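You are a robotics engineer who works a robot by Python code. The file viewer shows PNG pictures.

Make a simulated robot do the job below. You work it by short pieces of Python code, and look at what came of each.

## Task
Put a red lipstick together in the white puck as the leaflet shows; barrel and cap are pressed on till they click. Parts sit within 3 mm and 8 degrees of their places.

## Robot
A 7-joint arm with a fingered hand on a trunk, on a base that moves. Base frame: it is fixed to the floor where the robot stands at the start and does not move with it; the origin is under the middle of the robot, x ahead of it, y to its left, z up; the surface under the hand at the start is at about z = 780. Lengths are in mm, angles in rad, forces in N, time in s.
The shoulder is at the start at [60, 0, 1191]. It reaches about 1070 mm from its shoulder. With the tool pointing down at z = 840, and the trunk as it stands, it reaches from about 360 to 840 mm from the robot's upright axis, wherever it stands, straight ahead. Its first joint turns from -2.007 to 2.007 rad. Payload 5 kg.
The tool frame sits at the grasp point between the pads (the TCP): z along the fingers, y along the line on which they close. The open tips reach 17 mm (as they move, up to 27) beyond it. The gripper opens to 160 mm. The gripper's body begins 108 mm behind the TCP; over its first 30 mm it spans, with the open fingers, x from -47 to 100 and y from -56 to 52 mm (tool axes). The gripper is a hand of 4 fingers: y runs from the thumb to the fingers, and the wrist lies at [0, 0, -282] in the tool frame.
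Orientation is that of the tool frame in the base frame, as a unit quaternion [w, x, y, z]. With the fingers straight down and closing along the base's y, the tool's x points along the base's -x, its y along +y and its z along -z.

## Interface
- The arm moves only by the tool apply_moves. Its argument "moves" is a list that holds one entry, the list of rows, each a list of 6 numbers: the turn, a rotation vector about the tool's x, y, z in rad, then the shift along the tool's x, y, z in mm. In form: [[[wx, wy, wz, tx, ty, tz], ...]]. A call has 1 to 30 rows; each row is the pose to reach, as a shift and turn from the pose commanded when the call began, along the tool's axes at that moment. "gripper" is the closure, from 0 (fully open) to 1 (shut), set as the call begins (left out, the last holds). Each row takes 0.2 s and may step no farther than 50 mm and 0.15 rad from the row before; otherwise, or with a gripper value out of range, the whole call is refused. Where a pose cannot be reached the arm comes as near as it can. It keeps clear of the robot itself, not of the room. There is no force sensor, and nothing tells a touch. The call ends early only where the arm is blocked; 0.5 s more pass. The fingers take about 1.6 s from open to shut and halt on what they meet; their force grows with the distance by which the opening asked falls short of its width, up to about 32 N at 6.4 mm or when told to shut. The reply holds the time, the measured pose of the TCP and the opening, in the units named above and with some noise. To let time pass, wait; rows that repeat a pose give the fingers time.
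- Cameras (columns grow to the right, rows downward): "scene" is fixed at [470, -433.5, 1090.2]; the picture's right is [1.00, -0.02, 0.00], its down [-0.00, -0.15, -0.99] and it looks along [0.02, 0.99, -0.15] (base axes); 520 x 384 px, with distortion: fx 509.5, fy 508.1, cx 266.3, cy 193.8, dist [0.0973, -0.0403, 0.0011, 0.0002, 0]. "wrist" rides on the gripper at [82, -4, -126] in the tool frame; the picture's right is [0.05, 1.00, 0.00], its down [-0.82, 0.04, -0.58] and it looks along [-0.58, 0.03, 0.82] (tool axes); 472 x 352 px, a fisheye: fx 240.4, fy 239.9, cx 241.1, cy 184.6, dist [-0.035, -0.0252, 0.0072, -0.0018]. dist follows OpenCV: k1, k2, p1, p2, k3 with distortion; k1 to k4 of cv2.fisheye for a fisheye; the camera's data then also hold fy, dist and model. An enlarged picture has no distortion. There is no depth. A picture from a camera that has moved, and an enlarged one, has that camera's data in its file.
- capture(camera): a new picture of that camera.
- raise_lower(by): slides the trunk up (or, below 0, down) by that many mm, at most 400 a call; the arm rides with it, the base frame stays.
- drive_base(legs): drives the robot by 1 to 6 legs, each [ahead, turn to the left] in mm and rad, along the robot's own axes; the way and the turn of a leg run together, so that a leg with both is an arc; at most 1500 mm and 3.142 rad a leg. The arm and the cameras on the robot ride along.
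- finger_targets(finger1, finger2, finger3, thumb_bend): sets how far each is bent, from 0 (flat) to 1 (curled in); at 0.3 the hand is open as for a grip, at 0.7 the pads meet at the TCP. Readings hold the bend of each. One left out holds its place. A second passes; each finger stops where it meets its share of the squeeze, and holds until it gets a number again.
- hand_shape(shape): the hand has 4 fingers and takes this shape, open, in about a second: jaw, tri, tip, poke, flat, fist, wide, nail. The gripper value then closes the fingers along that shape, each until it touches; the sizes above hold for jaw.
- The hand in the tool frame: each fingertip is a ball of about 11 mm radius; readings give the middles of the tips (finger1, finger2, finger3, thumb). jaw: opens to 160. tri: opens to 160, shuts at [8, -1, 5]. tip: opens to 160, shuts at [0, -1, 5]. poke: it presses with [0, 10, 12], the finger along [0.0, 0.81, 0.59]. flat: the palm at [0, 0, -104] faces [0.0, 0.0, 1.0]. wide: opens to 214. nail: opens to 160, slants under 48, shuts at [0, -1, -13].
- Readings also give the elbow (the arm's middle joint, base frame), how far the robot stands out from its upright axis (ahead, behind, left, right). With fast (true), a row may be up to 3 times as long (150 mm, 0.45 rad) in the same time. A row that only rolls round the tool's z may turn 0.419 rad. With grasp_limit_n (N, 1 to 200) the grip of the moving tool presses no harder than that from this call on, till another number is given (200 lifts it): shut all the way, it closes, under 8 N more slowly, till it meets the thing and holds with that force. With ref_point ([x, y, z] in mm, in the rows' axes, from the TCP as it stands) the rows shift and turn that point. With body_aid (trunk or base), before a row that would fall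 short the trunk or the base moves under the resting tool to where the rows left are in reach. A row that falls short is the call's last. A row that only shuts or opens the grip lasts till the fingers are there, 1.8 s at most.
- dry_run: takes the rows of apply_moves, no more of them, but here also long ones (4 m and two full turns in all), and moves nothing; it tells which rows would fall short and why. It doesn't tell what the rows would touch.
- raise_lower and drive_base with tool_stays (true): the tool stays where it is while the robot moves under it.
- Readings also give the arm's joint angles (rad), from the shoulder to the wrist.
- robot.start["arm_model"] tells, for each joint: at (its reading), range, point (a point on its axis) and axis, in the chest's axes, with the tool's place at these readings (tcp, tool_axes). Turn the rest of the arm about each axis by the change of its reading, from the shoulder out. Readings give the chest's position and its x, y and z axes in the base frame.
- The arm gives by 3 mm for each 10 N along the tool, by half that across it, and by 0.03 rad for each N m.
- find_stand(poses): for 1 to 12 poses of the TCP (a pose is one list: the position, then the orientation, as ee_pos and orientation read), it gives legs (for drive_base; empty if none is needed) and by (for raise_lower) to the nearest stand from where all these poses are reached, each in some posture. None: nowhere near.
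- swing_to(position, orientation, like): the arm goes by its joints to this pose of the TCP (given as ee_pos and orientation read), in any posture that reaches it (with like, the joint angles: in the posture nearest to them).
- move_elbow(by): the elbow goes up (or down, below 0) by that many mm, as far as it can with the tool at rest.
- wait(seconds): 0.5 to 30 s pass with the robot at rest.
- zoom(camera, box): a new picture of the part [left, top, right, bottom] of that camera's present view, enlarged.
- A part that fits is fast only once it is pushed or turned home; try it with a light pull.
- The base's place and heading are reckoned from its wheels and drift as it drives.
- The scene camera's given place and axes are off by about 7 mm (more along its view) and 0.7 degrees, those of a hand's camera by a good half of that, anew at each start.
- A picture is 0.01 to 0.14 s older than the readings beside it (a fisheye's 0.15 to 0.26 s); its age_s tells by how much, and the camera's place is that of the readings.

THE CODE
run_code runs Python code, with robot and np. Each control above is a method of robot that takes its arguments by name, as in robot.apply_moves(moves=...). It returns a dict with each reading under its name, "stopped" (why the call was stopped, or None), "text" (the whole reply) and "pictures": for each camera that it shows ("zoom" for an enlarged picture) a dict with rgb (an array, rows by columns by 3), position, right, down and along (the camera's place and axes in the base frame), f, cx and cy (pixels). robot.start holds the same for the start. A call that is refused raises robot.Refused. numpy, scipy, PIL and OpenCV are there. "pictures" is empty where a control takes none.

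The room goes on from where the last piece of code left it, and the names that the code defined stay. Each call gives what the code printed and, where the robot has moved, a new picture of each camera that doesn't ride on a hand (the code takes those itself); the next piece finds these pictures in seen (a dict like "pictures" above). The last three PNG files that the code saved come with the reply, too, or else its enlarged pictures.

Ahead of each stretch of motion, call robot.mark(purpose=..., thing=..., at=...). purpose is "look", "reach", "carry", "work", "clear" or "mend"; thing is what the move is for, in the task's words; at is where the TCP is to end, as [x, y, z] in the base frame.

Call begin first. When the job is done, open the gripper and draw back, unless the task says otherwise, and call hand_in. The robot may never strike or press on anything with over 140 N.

Request:
begin()

```text
The code runs in /workdir/runs/start0.
time_s: 0.0
ee_pos: [584.7, 74.5, 1096.5]
orientation: [-0.001, 0.001, 1.0, 0.0]
gripper_width: 159.9
shape: jaw
bend: [0.3, 0.3, 0.3, 0.3]
fingertips: [[30.5, 90.7, 7.7], [-0.4, 90.5, 6.9], [-29.7, 90.2, 6.8], [-0.3, -92.0, 4.5]]
joint angles: [-0.016, 0.354, 0.154, 1.744, -0.401, 1.232, -1.721]
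elbow: [230.2, 8.7, 1541.8]
trunk travel left (down, up): [-800.0, 190.0]
robot x, y, heading: [-1.8, -1.3, -0.004]
stands out: [639.0, 302.0, 345.0, 345.0]
chest position: [0.3, 0.2, 1190.9]
chest axes: [[1.0, 0.0, -0.0001], [0.0, 1.0, -0.0001], [0.0001, 0.0001, 1.0]]
at 0 s; pictures: scene
```

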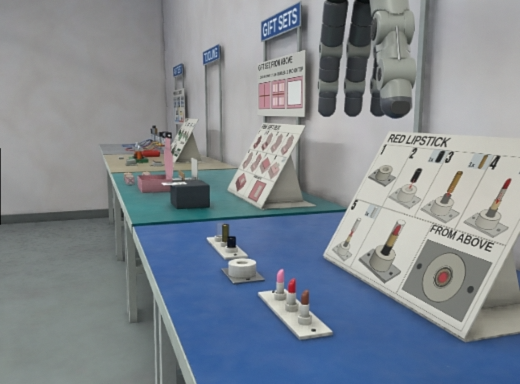

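```python
from PIL import Image
import cv2
def save(p,name,scale=1):
    im=Image.fromarray(np.asarray(p['rgb']).astype(np.uint8))
    if scale!=1: im=im.resize((int(im.width*scale),int(im.height*scale)),Image.LANCZOS)
    im.save(name)
print(robot.start.keys())
print(robot.start['arm_model'])
z=robot.zoom(camera='scene',box=[320,120,520,350]); save(z['pictures']['zoom'],'a.png')
print(z['text'], z['pictures']['zoom']['rgb'].shape)
z=robot.zoom(camera='scene',box=[190,210,350,350]); save(z['pictures']['zoom'],'b.png')
w=robot.capture(camera='wrist'); save(w['pictures']['wrist'],'c.png',2)
print({k:v for k,v in w['pictures']['wrist'].items() if k!='rgb'})
```

```text
dict_keys(['stopped', 'text', 'time_s', 'ee_pos', 'orientation', 'gripper_width', 'shape', 'bend', 'fingertips', 'joint angles', 'elbow', 'trunk travel left (down, up)', 'robot x, y, heading', 'stands out', 'chest position', 'chest axes', 'pictures', 'arm_model'])
{'at': [-0.01606, 0.3536, 0.15359, 1.74428, -0.40143, 1.2322, -1.72037], 'range': [[-1.95477, 1.95477], [-0.31416, 2.70526], [-2.56563, 2.56563], [0.03491, 2.56563], [-2.86234, 2.86234], [-2.86234, 2.86234], [-3.00197, 3.00197]], 'point': [[59.9, -0.1, -99.9], [59.9, -0.1, 0.1], [100.1, 0.5, 109.0], [230.4, 8.6, 349.5], [357.3, 30.7, 320.9], [584.7, 74.6, 187.5], [584.7, 74.6, 117.5]], 'axis': [[0.0001, 0.0001, -1.0], [-0.016, 0.9999, 0.0001], [0.3462, 0.0055, 0.9381], [-0.1593, 0.9858, 0.0531], [0.8509, 0.1644, -0.499], [0.1292, 0.8564, -0.5], [0.0002, 0.0002, -1.0]], 'slides': [False, False, False, False, False, False, False], 'tcp': [584.8, 74.7, -94.2], 'tool_axes': [[-1.0, 0.0, -0.0002], [0.0, 1.0, 0.0002], [0.0002, 0.0002, -1.0]]}
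1.68 times; it has an f, cx and cy of its own (385, 520, 3)
{'position': array([ 503.7,   71.3, 1222.8]), 'right': array([-0.0525,  0.9987,  0.001 ]), 'down': array([0.8154, 0.0423, 0.5774]), 'along': array([ 0.5765,  0.0311, -0.8165]), 'f': 240.4, 'cx': 241.1, 'cy': 184.6, 'fy': 239.9, 'dist': array([-0.035 , -0.0252,  0.0072, -0.0018]), 'model': 'fisheye', 'age_s': 0.238}
at 0 s; pictures: a.png, b.png, c.png
```

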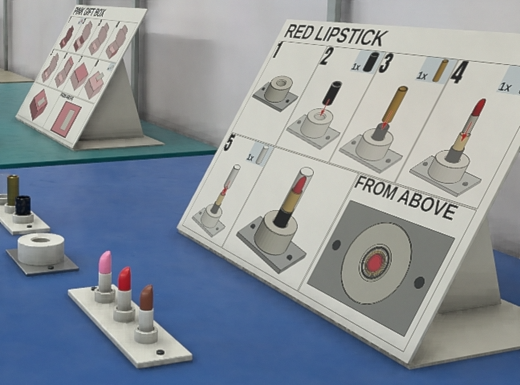

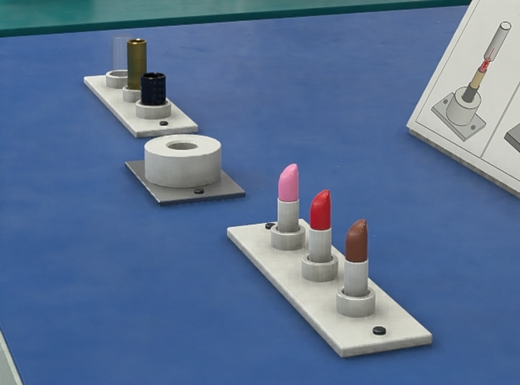

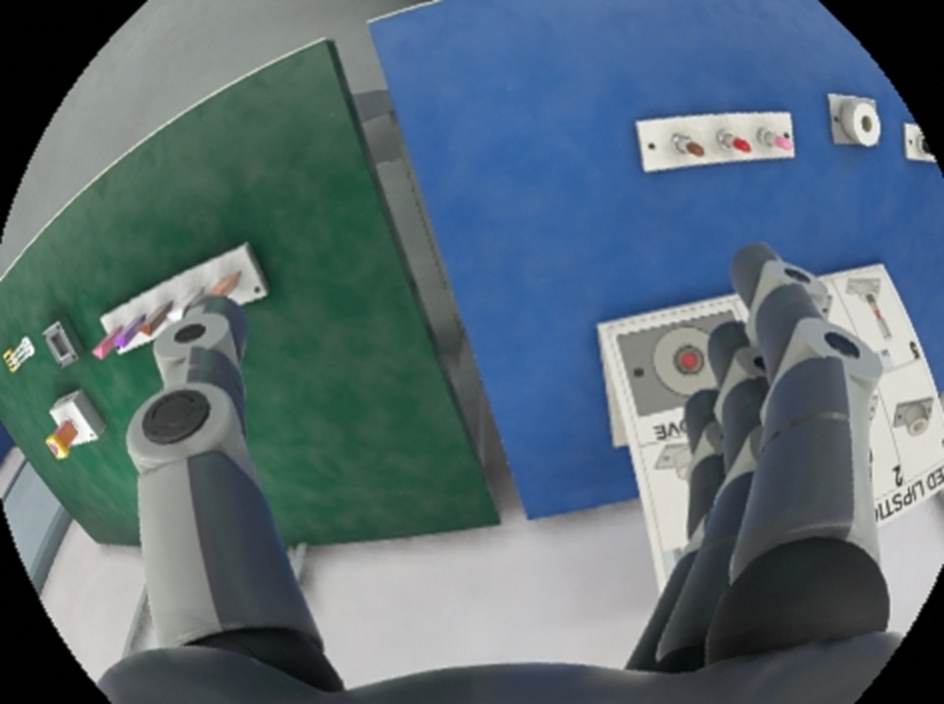

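```python
z=robot.zoom(camera='scene',box=[350,135,450,220]); save(z['pictures']['zoom'],'a.png',2)
z=robot.zoom(camera='scene',box=[430,140,520,240]); save(z['pictures']['zoom'],'b.png',2)
z=robot.zoom(camera='scene',box=[325,195,430,295]); save(z['pictures']['zoom'],'c.png',2)
```

```text
at 0 s; pictures: a.png, b.png, c.png
```

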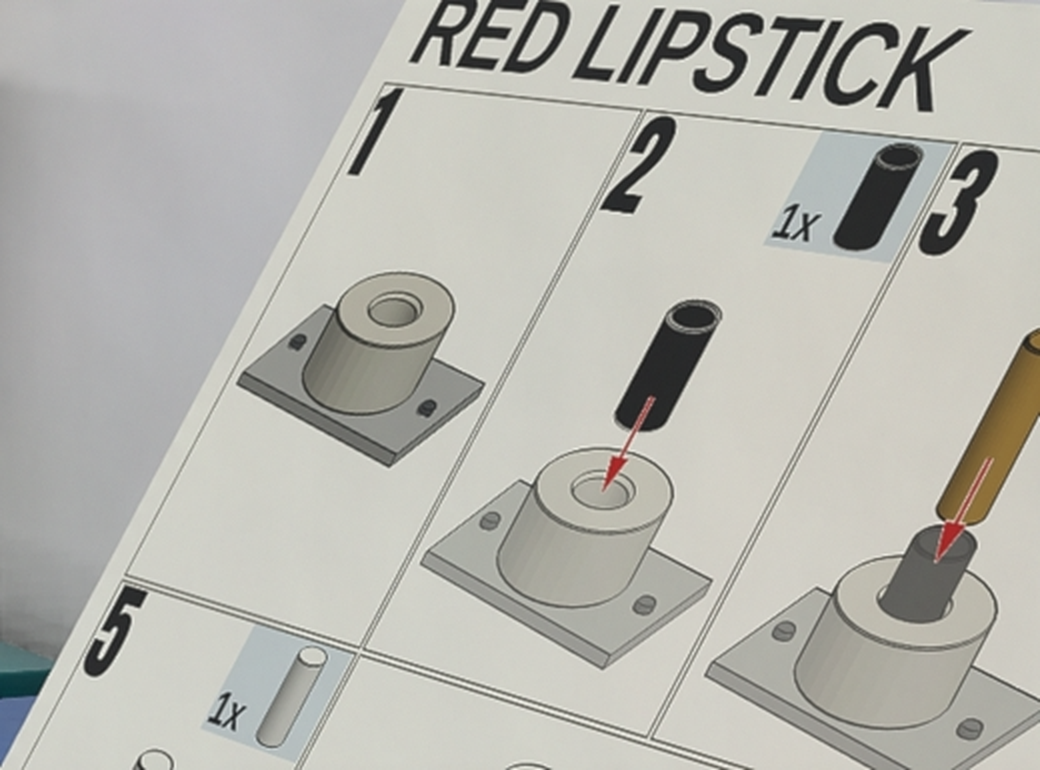

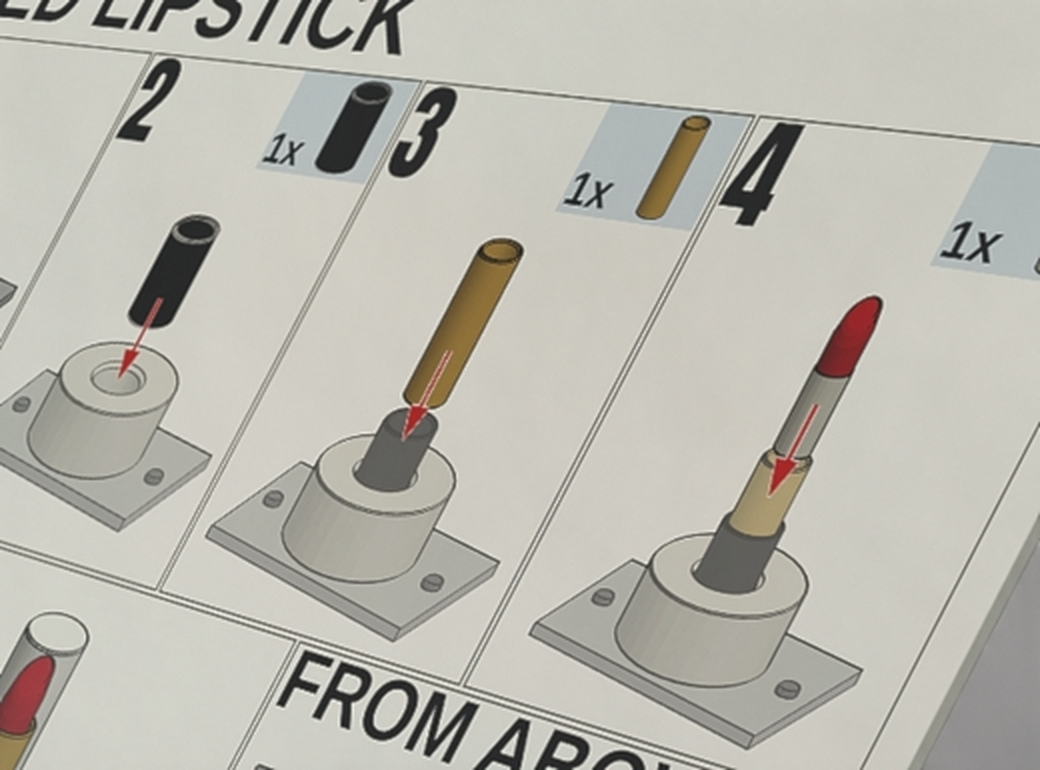

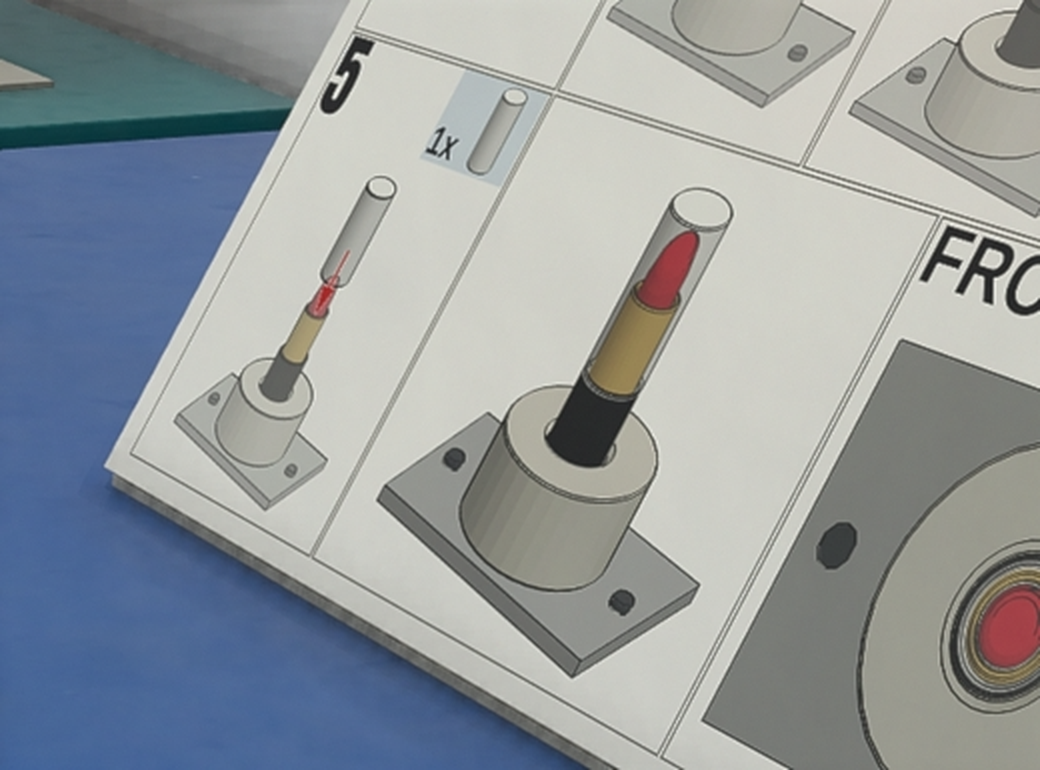

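```python
Z={}
z=robot.zoom(camera='scene',box=[195,210,275,270]); save(z['pictures']['zoom'],'a.png',2); Z['rack']=z['pictures']['zoom']; print(z['text'])
z=robot.zoom(camera='scene',box=[205,240,285,300]); save(z['pictures']['zoom'],'b.png',2); Z['puck']=z['pictures']['zoom']
z=robot.zoom(camera='scene',box=[245,260,345,345]); save(z['pictures']['zoom'],'c.png',2); Z['bul']=z['pictures']['zoom']
for k in Z: print({a:b for a,b in Z[k].items() if a!='rgb'},Z[k]['rgb'].shape)
print({a:b for a,b in robot.start['pictures']['scene'].items() if a!='rgb'})
```

```text
6.43 times; it has an f, cx and cy of its own
{'position': array([ 470. , -433.5, 1090.2]), 'right': array([ 0.9998, -0.0222,  0.    ]), 'down': array([-0.0034, -0.1536, -0.9881]), 'along': array([ 0.022 ,  0.9879, -0.1536]), 'f': 3273.8, 'cx': 460.5, 'cy': -104.4, 'age_s': 0.079} (385, 520, 3)
{'position': array([ 470. , -433.5, 1090.2]), 'right': array([ 0.9998, -0.0222,  0.    ]), 'down': array([-0.0034, -0.1536, -0.9881]), 'along': array([ 0.022 ,  0.9879, -0.1536]), 'f': 3282.5, 'cx': 396.8, 'cy': -297.8, 'age_s': 0.079} (385, 520, 3)
{'position': array([ 470. , -433.5, 1090.2]), 'right': array([ 0.9998, -0.0222,  0.    ]), 'down': array([-0.0034, -0.1536, -0.9881]), 'along': array([ 0.022 ,  0.9879, -0.1536]), 'f': 2332.5, 'cx': 129.3, 'cy': -302.5, 'age_s': 0.079} (385, 520, 3)
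{'position': array([ 470. , -433.5, 1090.2]), 'right': array([ 0.9998, -0.0222,  0.    ]), 'down': array([-0.0034, -0.1536, -0.9881]), 'along': array([ 0.022 ,  0.9879, -0.1536]), 'f': 509.5, 'cx': 266.3, 'cy': 193.8, 'fy': 508.1, 'dist': array([ 0.0973, -0.0403,  0.0011,  0.0002,  0.    ]), 'model': 'radial', 'age_s': 0.079}
at 0 s; pictures: a.png, b.png, c.png
```

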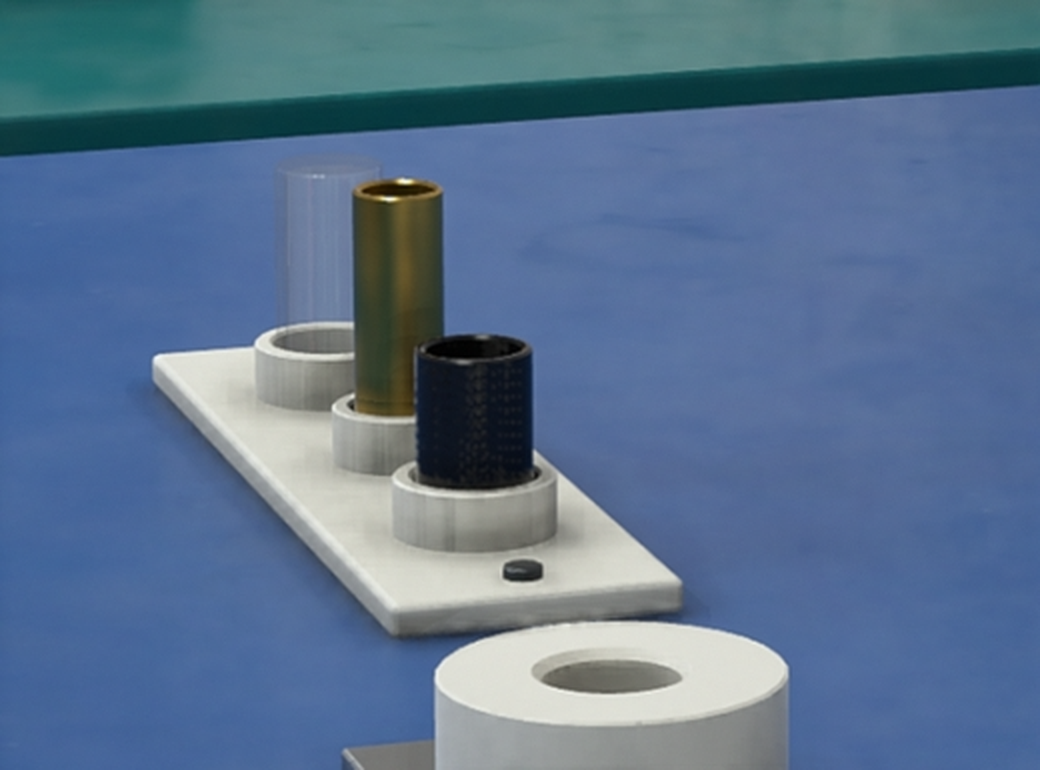

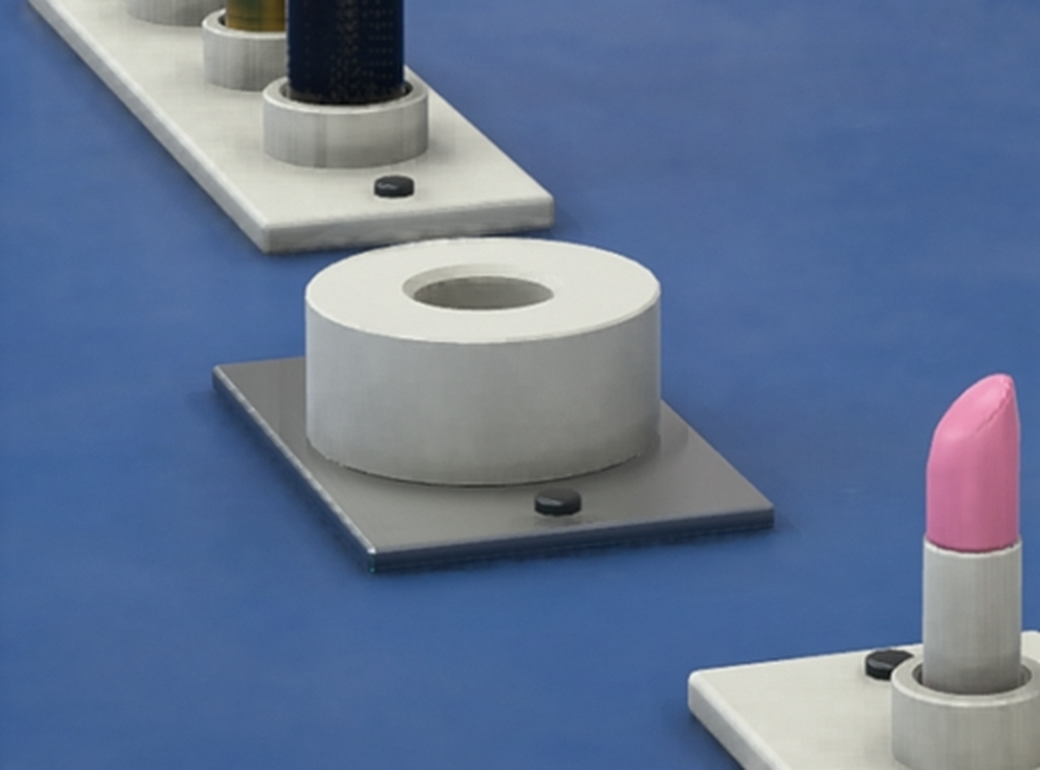

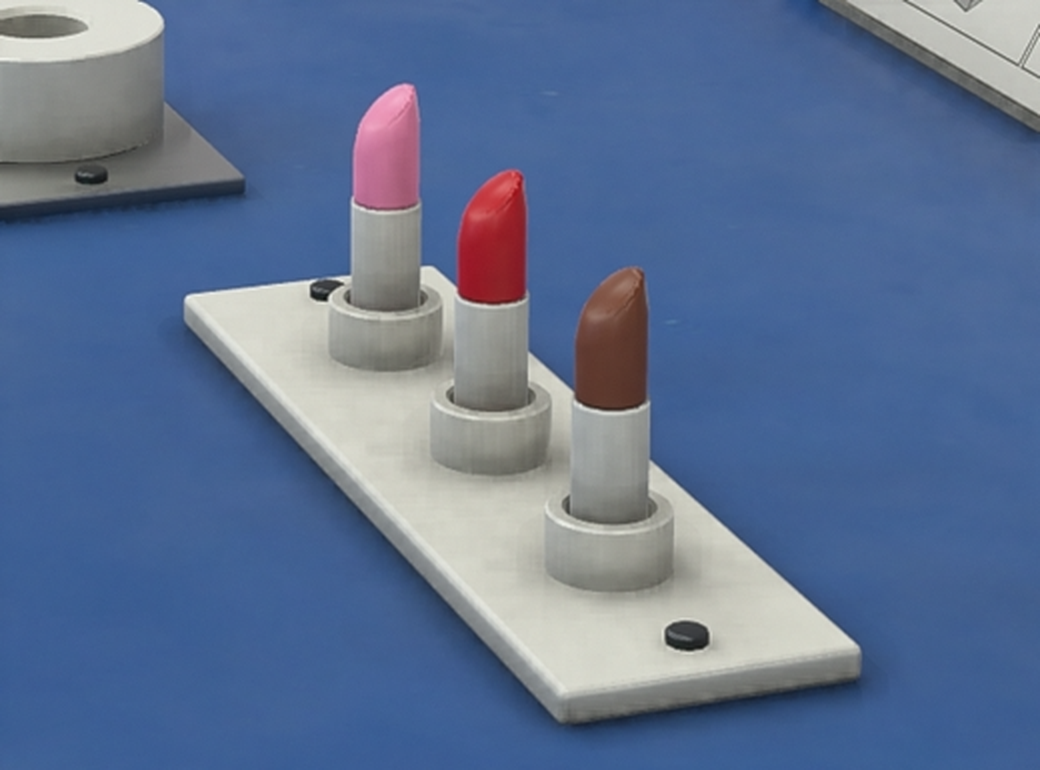

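```python
z=robot.zoom(camera='scene',box=[400,225,510,325]); save(z['pictures']['zoom'],'a.png',2)
z=robot.zoom(camera='wrist',box=[310,30,420,110]); save(z['pictures']['zoom'],'b.png',2); Z['wb']=z['pictures']['zoom']; print(z['text'])
z=robot.zoom(camera='wrist',box=[395,30,472,100]); save(z['pictures']['zoom'],'c.png',2); Z['wp']=z['pictures']['zoom']
for k in ['wb','wp']: print({a:b for a,b in Z[k].items() if a!='rgb'},Z[k]['rgb'].shape)
```

```text
1.94 times; it has an f, cx and cy of its own
{'position': array([ 503.7,   71.3, 1222.8]), 'right': array([-0.0525,  0.9987,  0.001 ]), 'down': array([0.8154, 0.0423, 0.5774]), 'along': array([ 0.5765,  0.0311, -0.8165]), 'f': 467.3, 'cx': -143.7, 'cy': 580.4, 'age_s': 0.238} (472, 472, 3)
{'position': array([ 503.7,   71.3, 1222.8]), 'right': array([-0.0525,  0.9987,  0.001 ]), 'down': array([0.8154, 0.0423, 0.5774]), 'along': array([ 0.5765,  0.0311, -0.8165]), 'f': 278.6, 'cx': -125.6, 'cy': 597.2, 'age_s': 0.238} (472, 472, 3)
at 0 s; pictures: a.png, b.png, c.png
```

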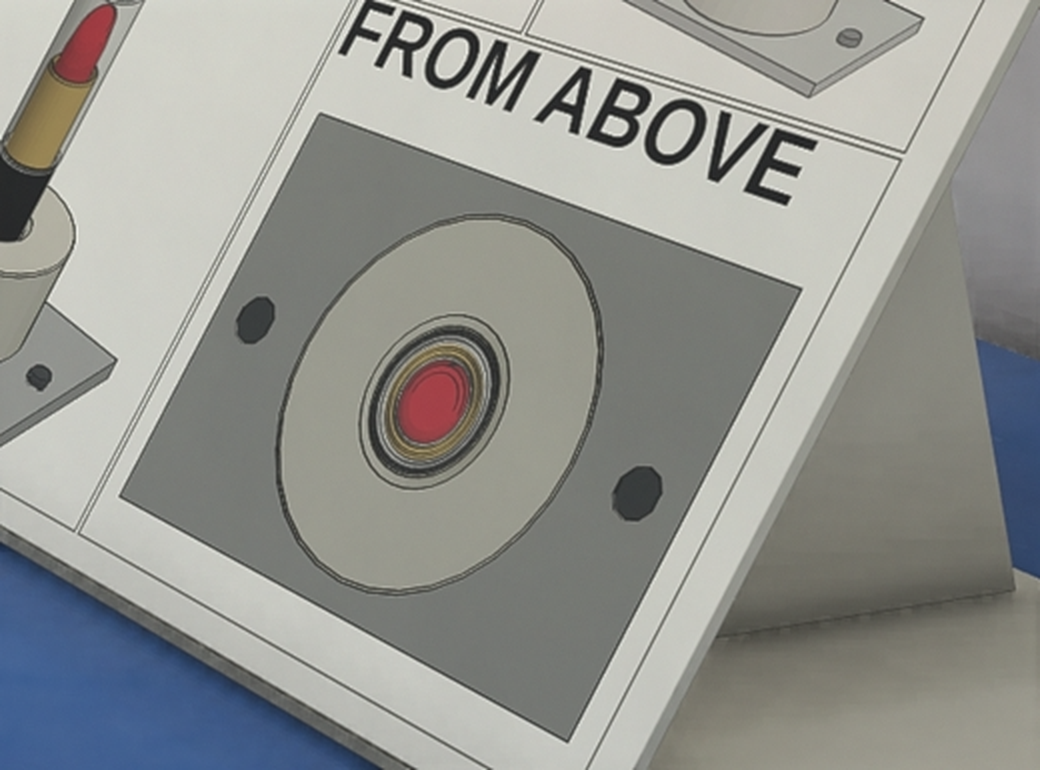

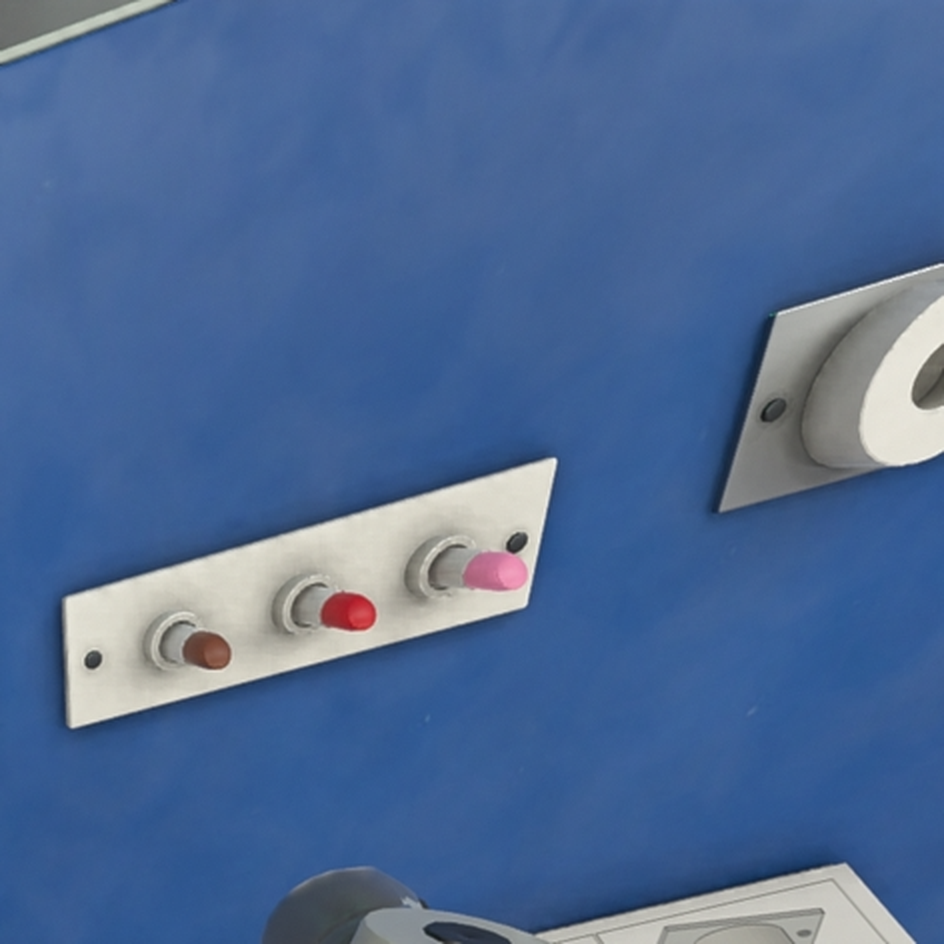

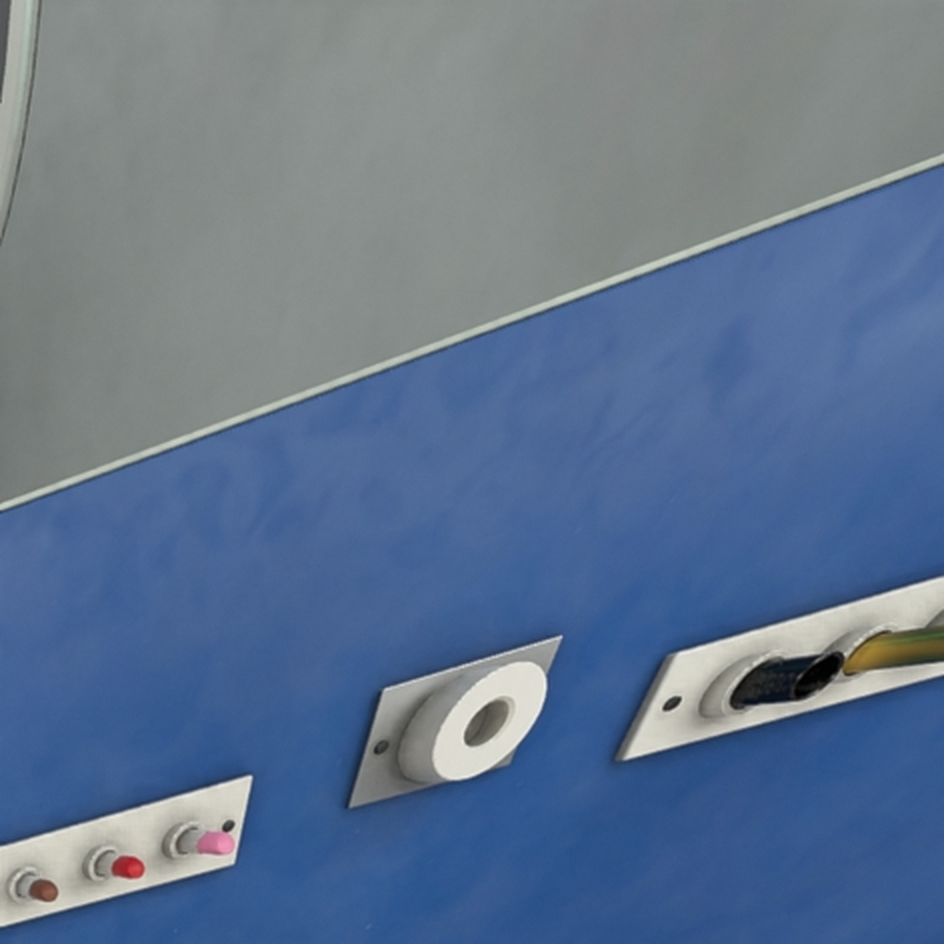

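```python
def ray(p,u,v,s=2):
    u=(u+0.5)/s-0.5; v=(v+0.5)/s-0.5
    d=np.array(p['right'])*(u-p['cx'])/p['f']+np.array(p['down'])*(v-p['cy'])/p.get('fy',p['f'])+np.array(p['along'])
    return np.array(p['position'],float), d/np.linalg.norm(d)
def tri(rays):
    A=np.zeros((3,3));b=np.zeros(3)
    for o,d in rays:
        M=np.eye(3)-np.outer(d,d);A+=M;b+=M@o
    X=np.linalg.solve(A,b)
    return X,[round(float(np.linalg.norm(np.cross(X-o,d))),1) for o,d in rays]
def onz(r,z):
    o,d=r; return o+d*(z-o[2])/d[2]
def proj(p,X,s=2):
    d=np.array(X,float)-p['position']; zc=d@p['along']
    u=p['cx']+p['f']*(d@p['right'])/zc; v=p['cy']+p.get('fy',p['f'])*(d@p['down'])/zc
    return np.array([(u+.5)*s-.5,(v+.5)*s-.5])
np.set_printoptions(precision=1,suppress=True)
F={'bscrew1':[('bul',687,631),('wb',93,660)],
'bscrew2':[('bul',327,287),('wb',517,541)],
'bcorner_nl':[('bul',562,700),('wb',65,597)],
'bcorner_nr':[('bul',860,648),('wb',70,727)],
'bcorner_fl':[('bul',186,297),('wb',556,459)],
'pscrew':[('puck',558,497),('wb',773,409)],
'pcorner_nl':[('puck',372,552),('wb',773,314)],
'pcorner_nr':[('puck',773,509),('wb',719,513)],
'phole':[('puck',483,286),('wp',490,720)],
'rscrew':[('rack',523,567),('wp',672,703)],
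'rcorner_nr':[('rack',681,579),('wp',622,759)],
'basetop':[('rack',474,347),('wp',820,675)],
'redtip':[('bul',515,172),('wb',362,615)],
}
for k,v in F.items():
    print(k,*tri([ray(Z[a],u,w) for a,u,w in v]))
```

```text
bscrew1 [548.4 226.9 800. ] [0.4, 0.4]
bscrew2 [500.3 374.2 801.6] [0.0, 0.0]
bcorner_nl [528.  210.9 796.6] [0.7, 0.7]
bcorner_nr [573.9 225.2 797.8] [0.7, 0.7]
bcorner_fl [475.1 376.6 799. ] [0.3, 0.3]
pscrew [457.2 444.1 800.4] [0.5, 0.5]
pcorner_nl [432.4 428.6 797.8] [0.8, 0.8]
pcorner_nr [487.2 448.3 797.1] [0.5, 0.5]
phole [445.7 478.1 820.7] [0.1, 0.1]
rscrew [429.7 592.4 804.1] [1.2, 1.2]
rcorner_nr [455.1 589.5 802.8] [1.0, 1.0]
basetop [420.6 621.2 833.5] [1.0, 1.0]
redtip [526.2 298.6 847.9] [1.9, 1.9]
at 0 s; pictures: none, as the robot has not moved
```

```python
zz=robot.zoom(camera='scene',box=[400,225,510,325])['pictures']['zoom']
# plate corners of the FROM ABOVE panel
c=[(321,114),(802,290),(569,742),(120,495)]
r=[ray(zz,*q)[1] for q in c]
h=np.cross(np.cross(r[0],r[1]),np.cross(r[3],r[2])); h/=np.linalg.norm(h)
v=np.cross(np.cross(r[0],r[3]),np.cross(r[1],r[2])); v/=np.linalg.norm(v)
if h[1]>0:h=-h
if v[2]>0:v=-v
np.set_printoptions(precision=3,suppress=True)
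print(h,v,h@v)
n=np.cross(h,v);n/=np.linalg.norm(n); v=np.cross(n,h)
o=np.array(zz['position']); P0=o+r[0]*800
def rect(box,name,mm=0.1):
    p=robot.zoom(camera='scene',box=box)['pictures']['zoom']
    H,W=p['rgb'].shape[:2]
    cs=[]
    for u,w in [(0,0),(W,0),(W,H),(0,H)]:
        oo,d=ray(p,u,w,1); X=oo+d*((P0-oo)@n)/(d@n); cs.append([(X-P0)@h,(X-P0)@v])
    cs=np.array(cs); lo=cs.min(0); hi=cs.max(0)
    mm=max((hi-lo)/1100)
    M=cv2.getPerspectiveTransform(np.float32([(0,0),(W,0),(W,H),(0,H)]),np.float32((cs-lo)/mm))
    out=cv2.warpPerspective(np.asarray(p['rgb']),M,tuple(((hi-lo)/mm).astype(int)),flags=cv2.INTER_CUBIC)
    Image.fromarray(out).save(name); print(mm)
rect([350,212,420,290],'a.png')
rect([415,245,475,305],'b.png')
rect([415,160,515,242],'c.png')
```

```text
[ 0.315 -0.949 -0.003] [-0.49  -0.195 -0.849] 0.033148366056617654
0.3305059258825475
0.17501027910625191
0.27027285616683
at 0 s; pictures: a.png, b.png, c.png
```

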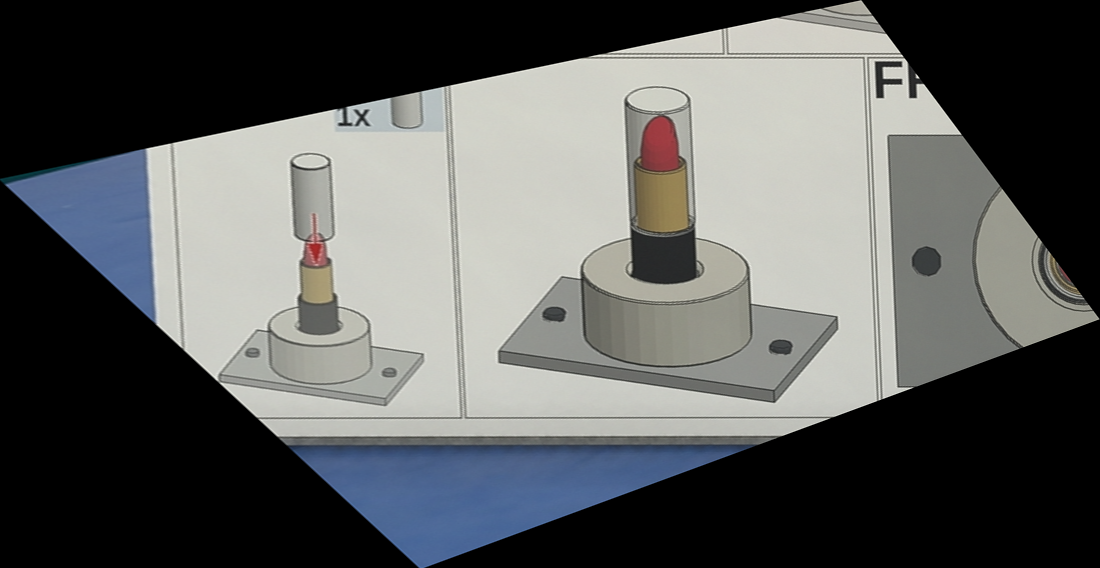

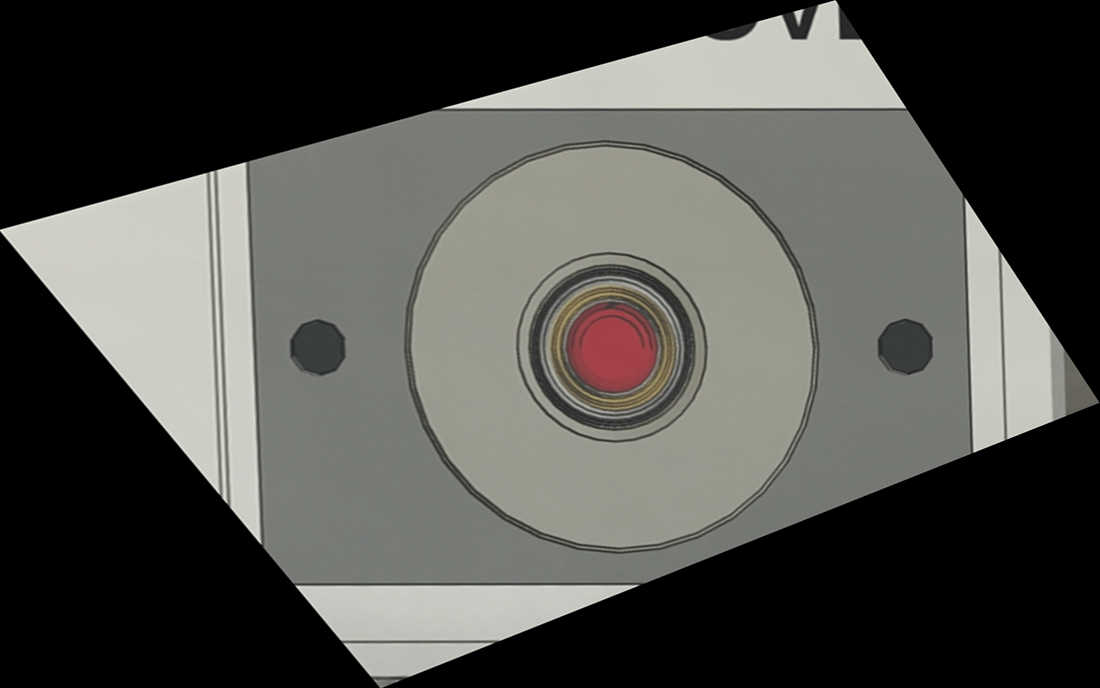

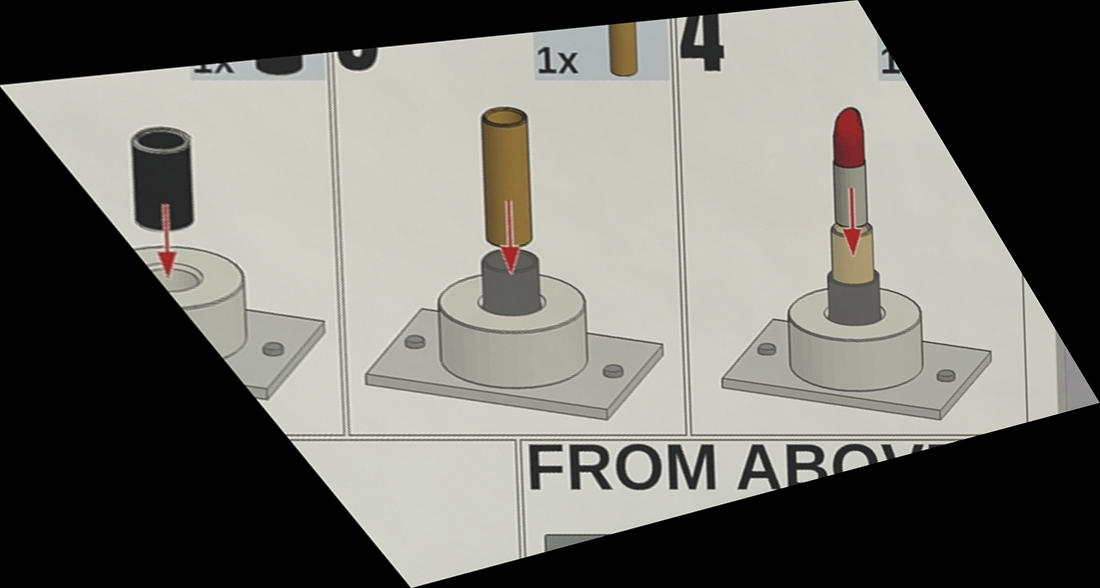

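```python
from scipy.spatial.transform import Rotation as Rot
np.set_printoptions(precision=2,suppress=True)
S0=robot.start['pictures']['scene']
for nm,q in [('leafL',(322,258)),('leafR',(463,343))]:
    print(nm,onz(ray(S0,*q,1),792))
for nm,q in [('base ring',(474.5,479)),('barrel ring',(399,408)),('cap ring',(329,341))]:
    print(nm,onz(ray(Z['rack'],*q),812))
for nm,q in [('pink',(386,300)),('red',(491,399)),('brown',(609,510))]:
    print(nm,onz(ray(Z['bul'],*q),808))
def Ryaw(deg):
    # tool z down, tool y along heading deg
    a=np.radians(deg); y=np.array([np.cos(a),np.sin(a),0]); z=np.array([0,0,-1.]); return np.column_stack([np.cross(y,z),y,z])
def q2R(q): return Rot.from_quat([q[1],q[2],q[3],q[0]]).as_matrix()
CMD={'p':np.array([584.75,74.6,1096.6]),'R':Ryaw(90)}
def row(p,R):
    return list(map(float,np.r_[Rot.from_matrix(CMD['R'].T@R).as_rotvec(), CMD['R'].T@(np.array(p)-CMD['p'])]))
Rg=Ryaw(18)
pts=[(470,480,980),(420,621,900),(420,621,825),(446,478,830),(406,665,840),(392,708,835),(392,708,900),(523,300,820),(446,478,900)]
print(robot.dry_run(moves=[[row(p,Rg) for p in pts]])['text'])
```

```text
leafL [610.15 601.09 792.  ]
leafR [743.5 194.3 792. ]
base ring [419.61 618.77 812.  ]
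barrel ring [404.45 666.65 812.  ]
cap ring [389.12 715.82 812.  ]
pink [509.68 349.3  808.  ]
red [524.7  301.58 808.  ]
brown [539.65 254.17 808.  ]
every row is in reach
fingertips at the last pose, as now bent (base frame): [[522.0, 535.0, 893.0], [532.0, 506.0, 893.0], [541.0, 477.0, 893.0], [359.0, 450.0, 896.0]]
at 0 s; pictures: scene
```

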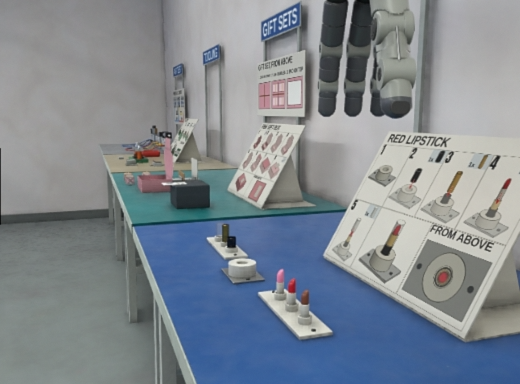

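```python
from scipy.spatial.transform import Slerp
from scipy.interpolate import CubicSpline, PchipInterpolator
LOG=[]
def do(poses,**kw):
    rows=[row(p,R) for p,R in poses]
    r=robot.apply_moves(moves=[rows],**kw)
    CMD['p']=np.array(poses[-1][0],float); CMD['R']=poses[-1][1]
    LOG.append(r)
    Rm=q2R(r['orientation'])
    print('t',r['time_s'],'stopped',r['stopped'],'ee',r['ee_pos'],'err',np.array(r['ee_pos'])-CMD['p'],'roterr',np.degrees(Rot.from_matrix(Rm@CMD['R'].T).as_rotvec()),'w',r['gripper_width'])
    return r
def path(wps,R1=None,vmax=40,wmax=0.13,nmin=2,ease=True):
    P=np.array([CMD['p']]+[np.array(w,float) for w in wps]); R0=CMD['R']; R1=R0 if R1 is None else R1
    s=np.r_[0,np.cumsum(np.linalg.norm(np.diff(P,axis=0),axis=1))]
    f=PchipInterpolator(s,P) if len(P)>2 else (lambda t: P[0]+np.outer(np.array(t)/max(s[-1],1e-9),P[1]-P[0]))
    dense=f(np.linspace(0,s[-1],400)); L=np.r_[0,np.cumsum(np.linalg.norm(np.diff(dense,axis=0),axis=1))]
    rv=Rot.from_matrix(R1@R0.T).as_rotvec(); ang=np.linalg.norm(rv)
    for n in range(nmin,31):
        t=np.arange(0,n+1)/n
        u=0.4*t+0.6*(3*t**2-2*t**3) if ease else t
        if np.diff(u).max()*L[-1]<=vmax and np.diff(u).max()*ang<=wmax: break
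    out=[]
    for ui in u[1:]:
        p=np.array([np.interp(ui*L[-1],L,dense[:,k]) for k in range(3)]) if L[-1]>0 else P[-1]
        out.append((p,Rot.from_rotvec(rv*ui).as_matrix()@R0))
    return out
robot.mark(purpose='reach',thing='black base',at=[420,620,830])
r=robot.hand_shape(shape='tip'); print(r['text'])
r=do(path([(462,470,950)],Rg,vmax=46),gripper=0.72)
print(r['text'])
w=robot.capture(camera='wrist'); save(w['pictures']['wrist'],'a.png',2)
print({k:v for k,v in w['pictures']['wrist'].items() if k!='rgb'})
```

```text
time_s: 0.9
ee_pos: [584.7, 74.5, 1096.5]
orientation: [-0.001, 0.001, 1.0, 0.0]
gripper_width: 159.9
shape: tip
bend: [0.03, 0.3, 0.03, 0.25]
fingertips: [[29.6, 122.3, -14.2], [-0.4, 90.5, 6.9], [-29.6, 123.3, -13.2], [0.2, -92.6, 5.1]]
joint angles: [-0.016, 0.354, 0.154, 1.744, -0.401, 1.232, -1.721]
elbow: [232.0, 8.2, 1540.6]
trunk travel left (down, up): [-800.0, 190.0]
robot x, y, heading: [-1.8, -1.3, -0.004]
stands out: [639.0, 302.0, 345.0, 345.0]
chest position: [0.3, 0.2, 1190.9]
chest axes: [[1.0, 0.0, -0.0001], [0.0, 1.0, -0.0001], [0.0001, 0.0001, 1.0]]
t 4.0 stopped None ee [463.2, 470.8, 949.6] err [ 1.2  0.8 -0.4] roterr [-0.19  0.13  0.14] w 45.5
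time_s: 4.0
ee_pos: [463.2, 470.8, 949.6]
orientation: [0.0, 0.587, 0.81, -0.002]
gripper_width: 45.5
shape: tip
bend: [0.02, 0.59, 0.02, 0.59]
fingertips: [[29.2, 123.3, -14.7], [-0.4, 32.2, 6.7], [-30.4, 124.4, -15.5], [-0.1, -35.0, 3.8]]
joint angles: [-0.846, 0.742, 0.024, 1.513, -0.3, 1.04, 0.284]
elbow: [251.5, 218.0, 1447.5]
joints allow a turn about the tool's z of: [4.014, -3.665]
trunk travel left (down, up): [-800.0, 190.0]
robot x, y, heading: [-1.8, -1.3, -0.004]
stands out: [607.0, 302.0, 574.0, 345.0]
chest position: [0.4, 0.1, 1190.9]
chest axes: [[1.0, 0.0, -0.0002], [0.0, 1.0, 0.0], [0.0002, 0.0, 1.0]]
{'position': array([ 434.1,  547.7, 1075.4]), 'right': array([ 0.93,  0.36, -0.  ]), 'down': array([ 0.29, -0.76,  0.58]), 'along': array([ 0.2 , -0.54, -0.82]), 'f': 240.4, 'cx': 241.1, 'cy': 184.6, 'fy': 239.9, 'dist': array([-0.04, -0.03,  0.01, -0.  ]), 'model': 'fisheye', 'age_s': 0.217}
at 4 s; pictures: scene, a.png
```

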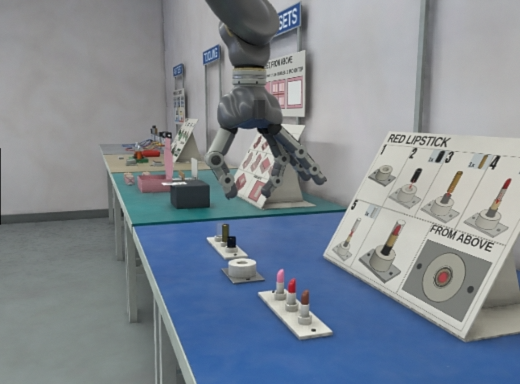

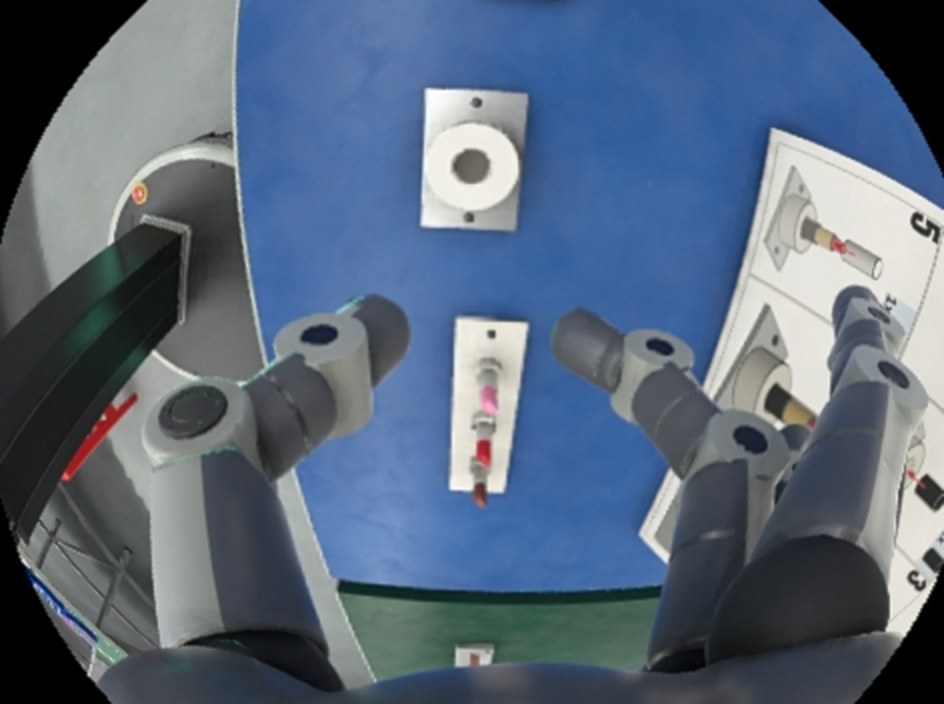

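```python
TP={}
def zoom(name,cam,box,fn=None,s=2):
    z=robot.zoom(camera=cam,box=list(map(float,box))); p=z['pictures']['zoom']; p['cam']=cam; Z[name]=p
    p['ee']=np.array(LOG[-1]['ee_pos']); p['Rm']=q2R(LOG[-1]['orientation']); p['cmd']=(CMD['p'].copy(),CMD['R'].copy()); p['tips']=np.array(LOG[-1]['fingertips']); p['stop']=len(LOG)
    if fn: save(p,fn,s)
    return p
for k in ['rack','puck','bul']: Z[k]['cam']='scene'
for k in ['wb','wp']:
    Z[k]['cam']='wrist'; Z[k]['ee']=np.array(robot.start['ee_pos']); Z[k]['Rm']=q2R(robot.start['orientation']); Z[k]['stop']=0; Z[k]['cmd']=(np.array([584.75,74.6,1096.6]),Ryaw(90))
p=zoom('w1p','wrist',[196,38,280,122],'a.png'); print(p['f'],p['rgb'].shape)
p=zoom('w1b','wrist',[194,152,298,256],'b.png')
p=zoom('s1t','scene',[205,150,315,220],'c.png')
p=zoom('w1t','wrist',[160,120,320,220])
z=robot.zoom(camera='wrist',box=[196,38,280,122]); print(z.keys(), z['text'], z['pictures']['zoom']['position'])
```

```text
1023.4 (472, 472, 3)
dict_keys(['stopped', 'text', '4.26 times; it has an f, cx and cy of its own', 'pictures']) 4.26 times; it has an f, cx and cy of its own [ 434.1  547.7 1075.4]
at 4 s; pictures: a.png, b.png, c.png
```

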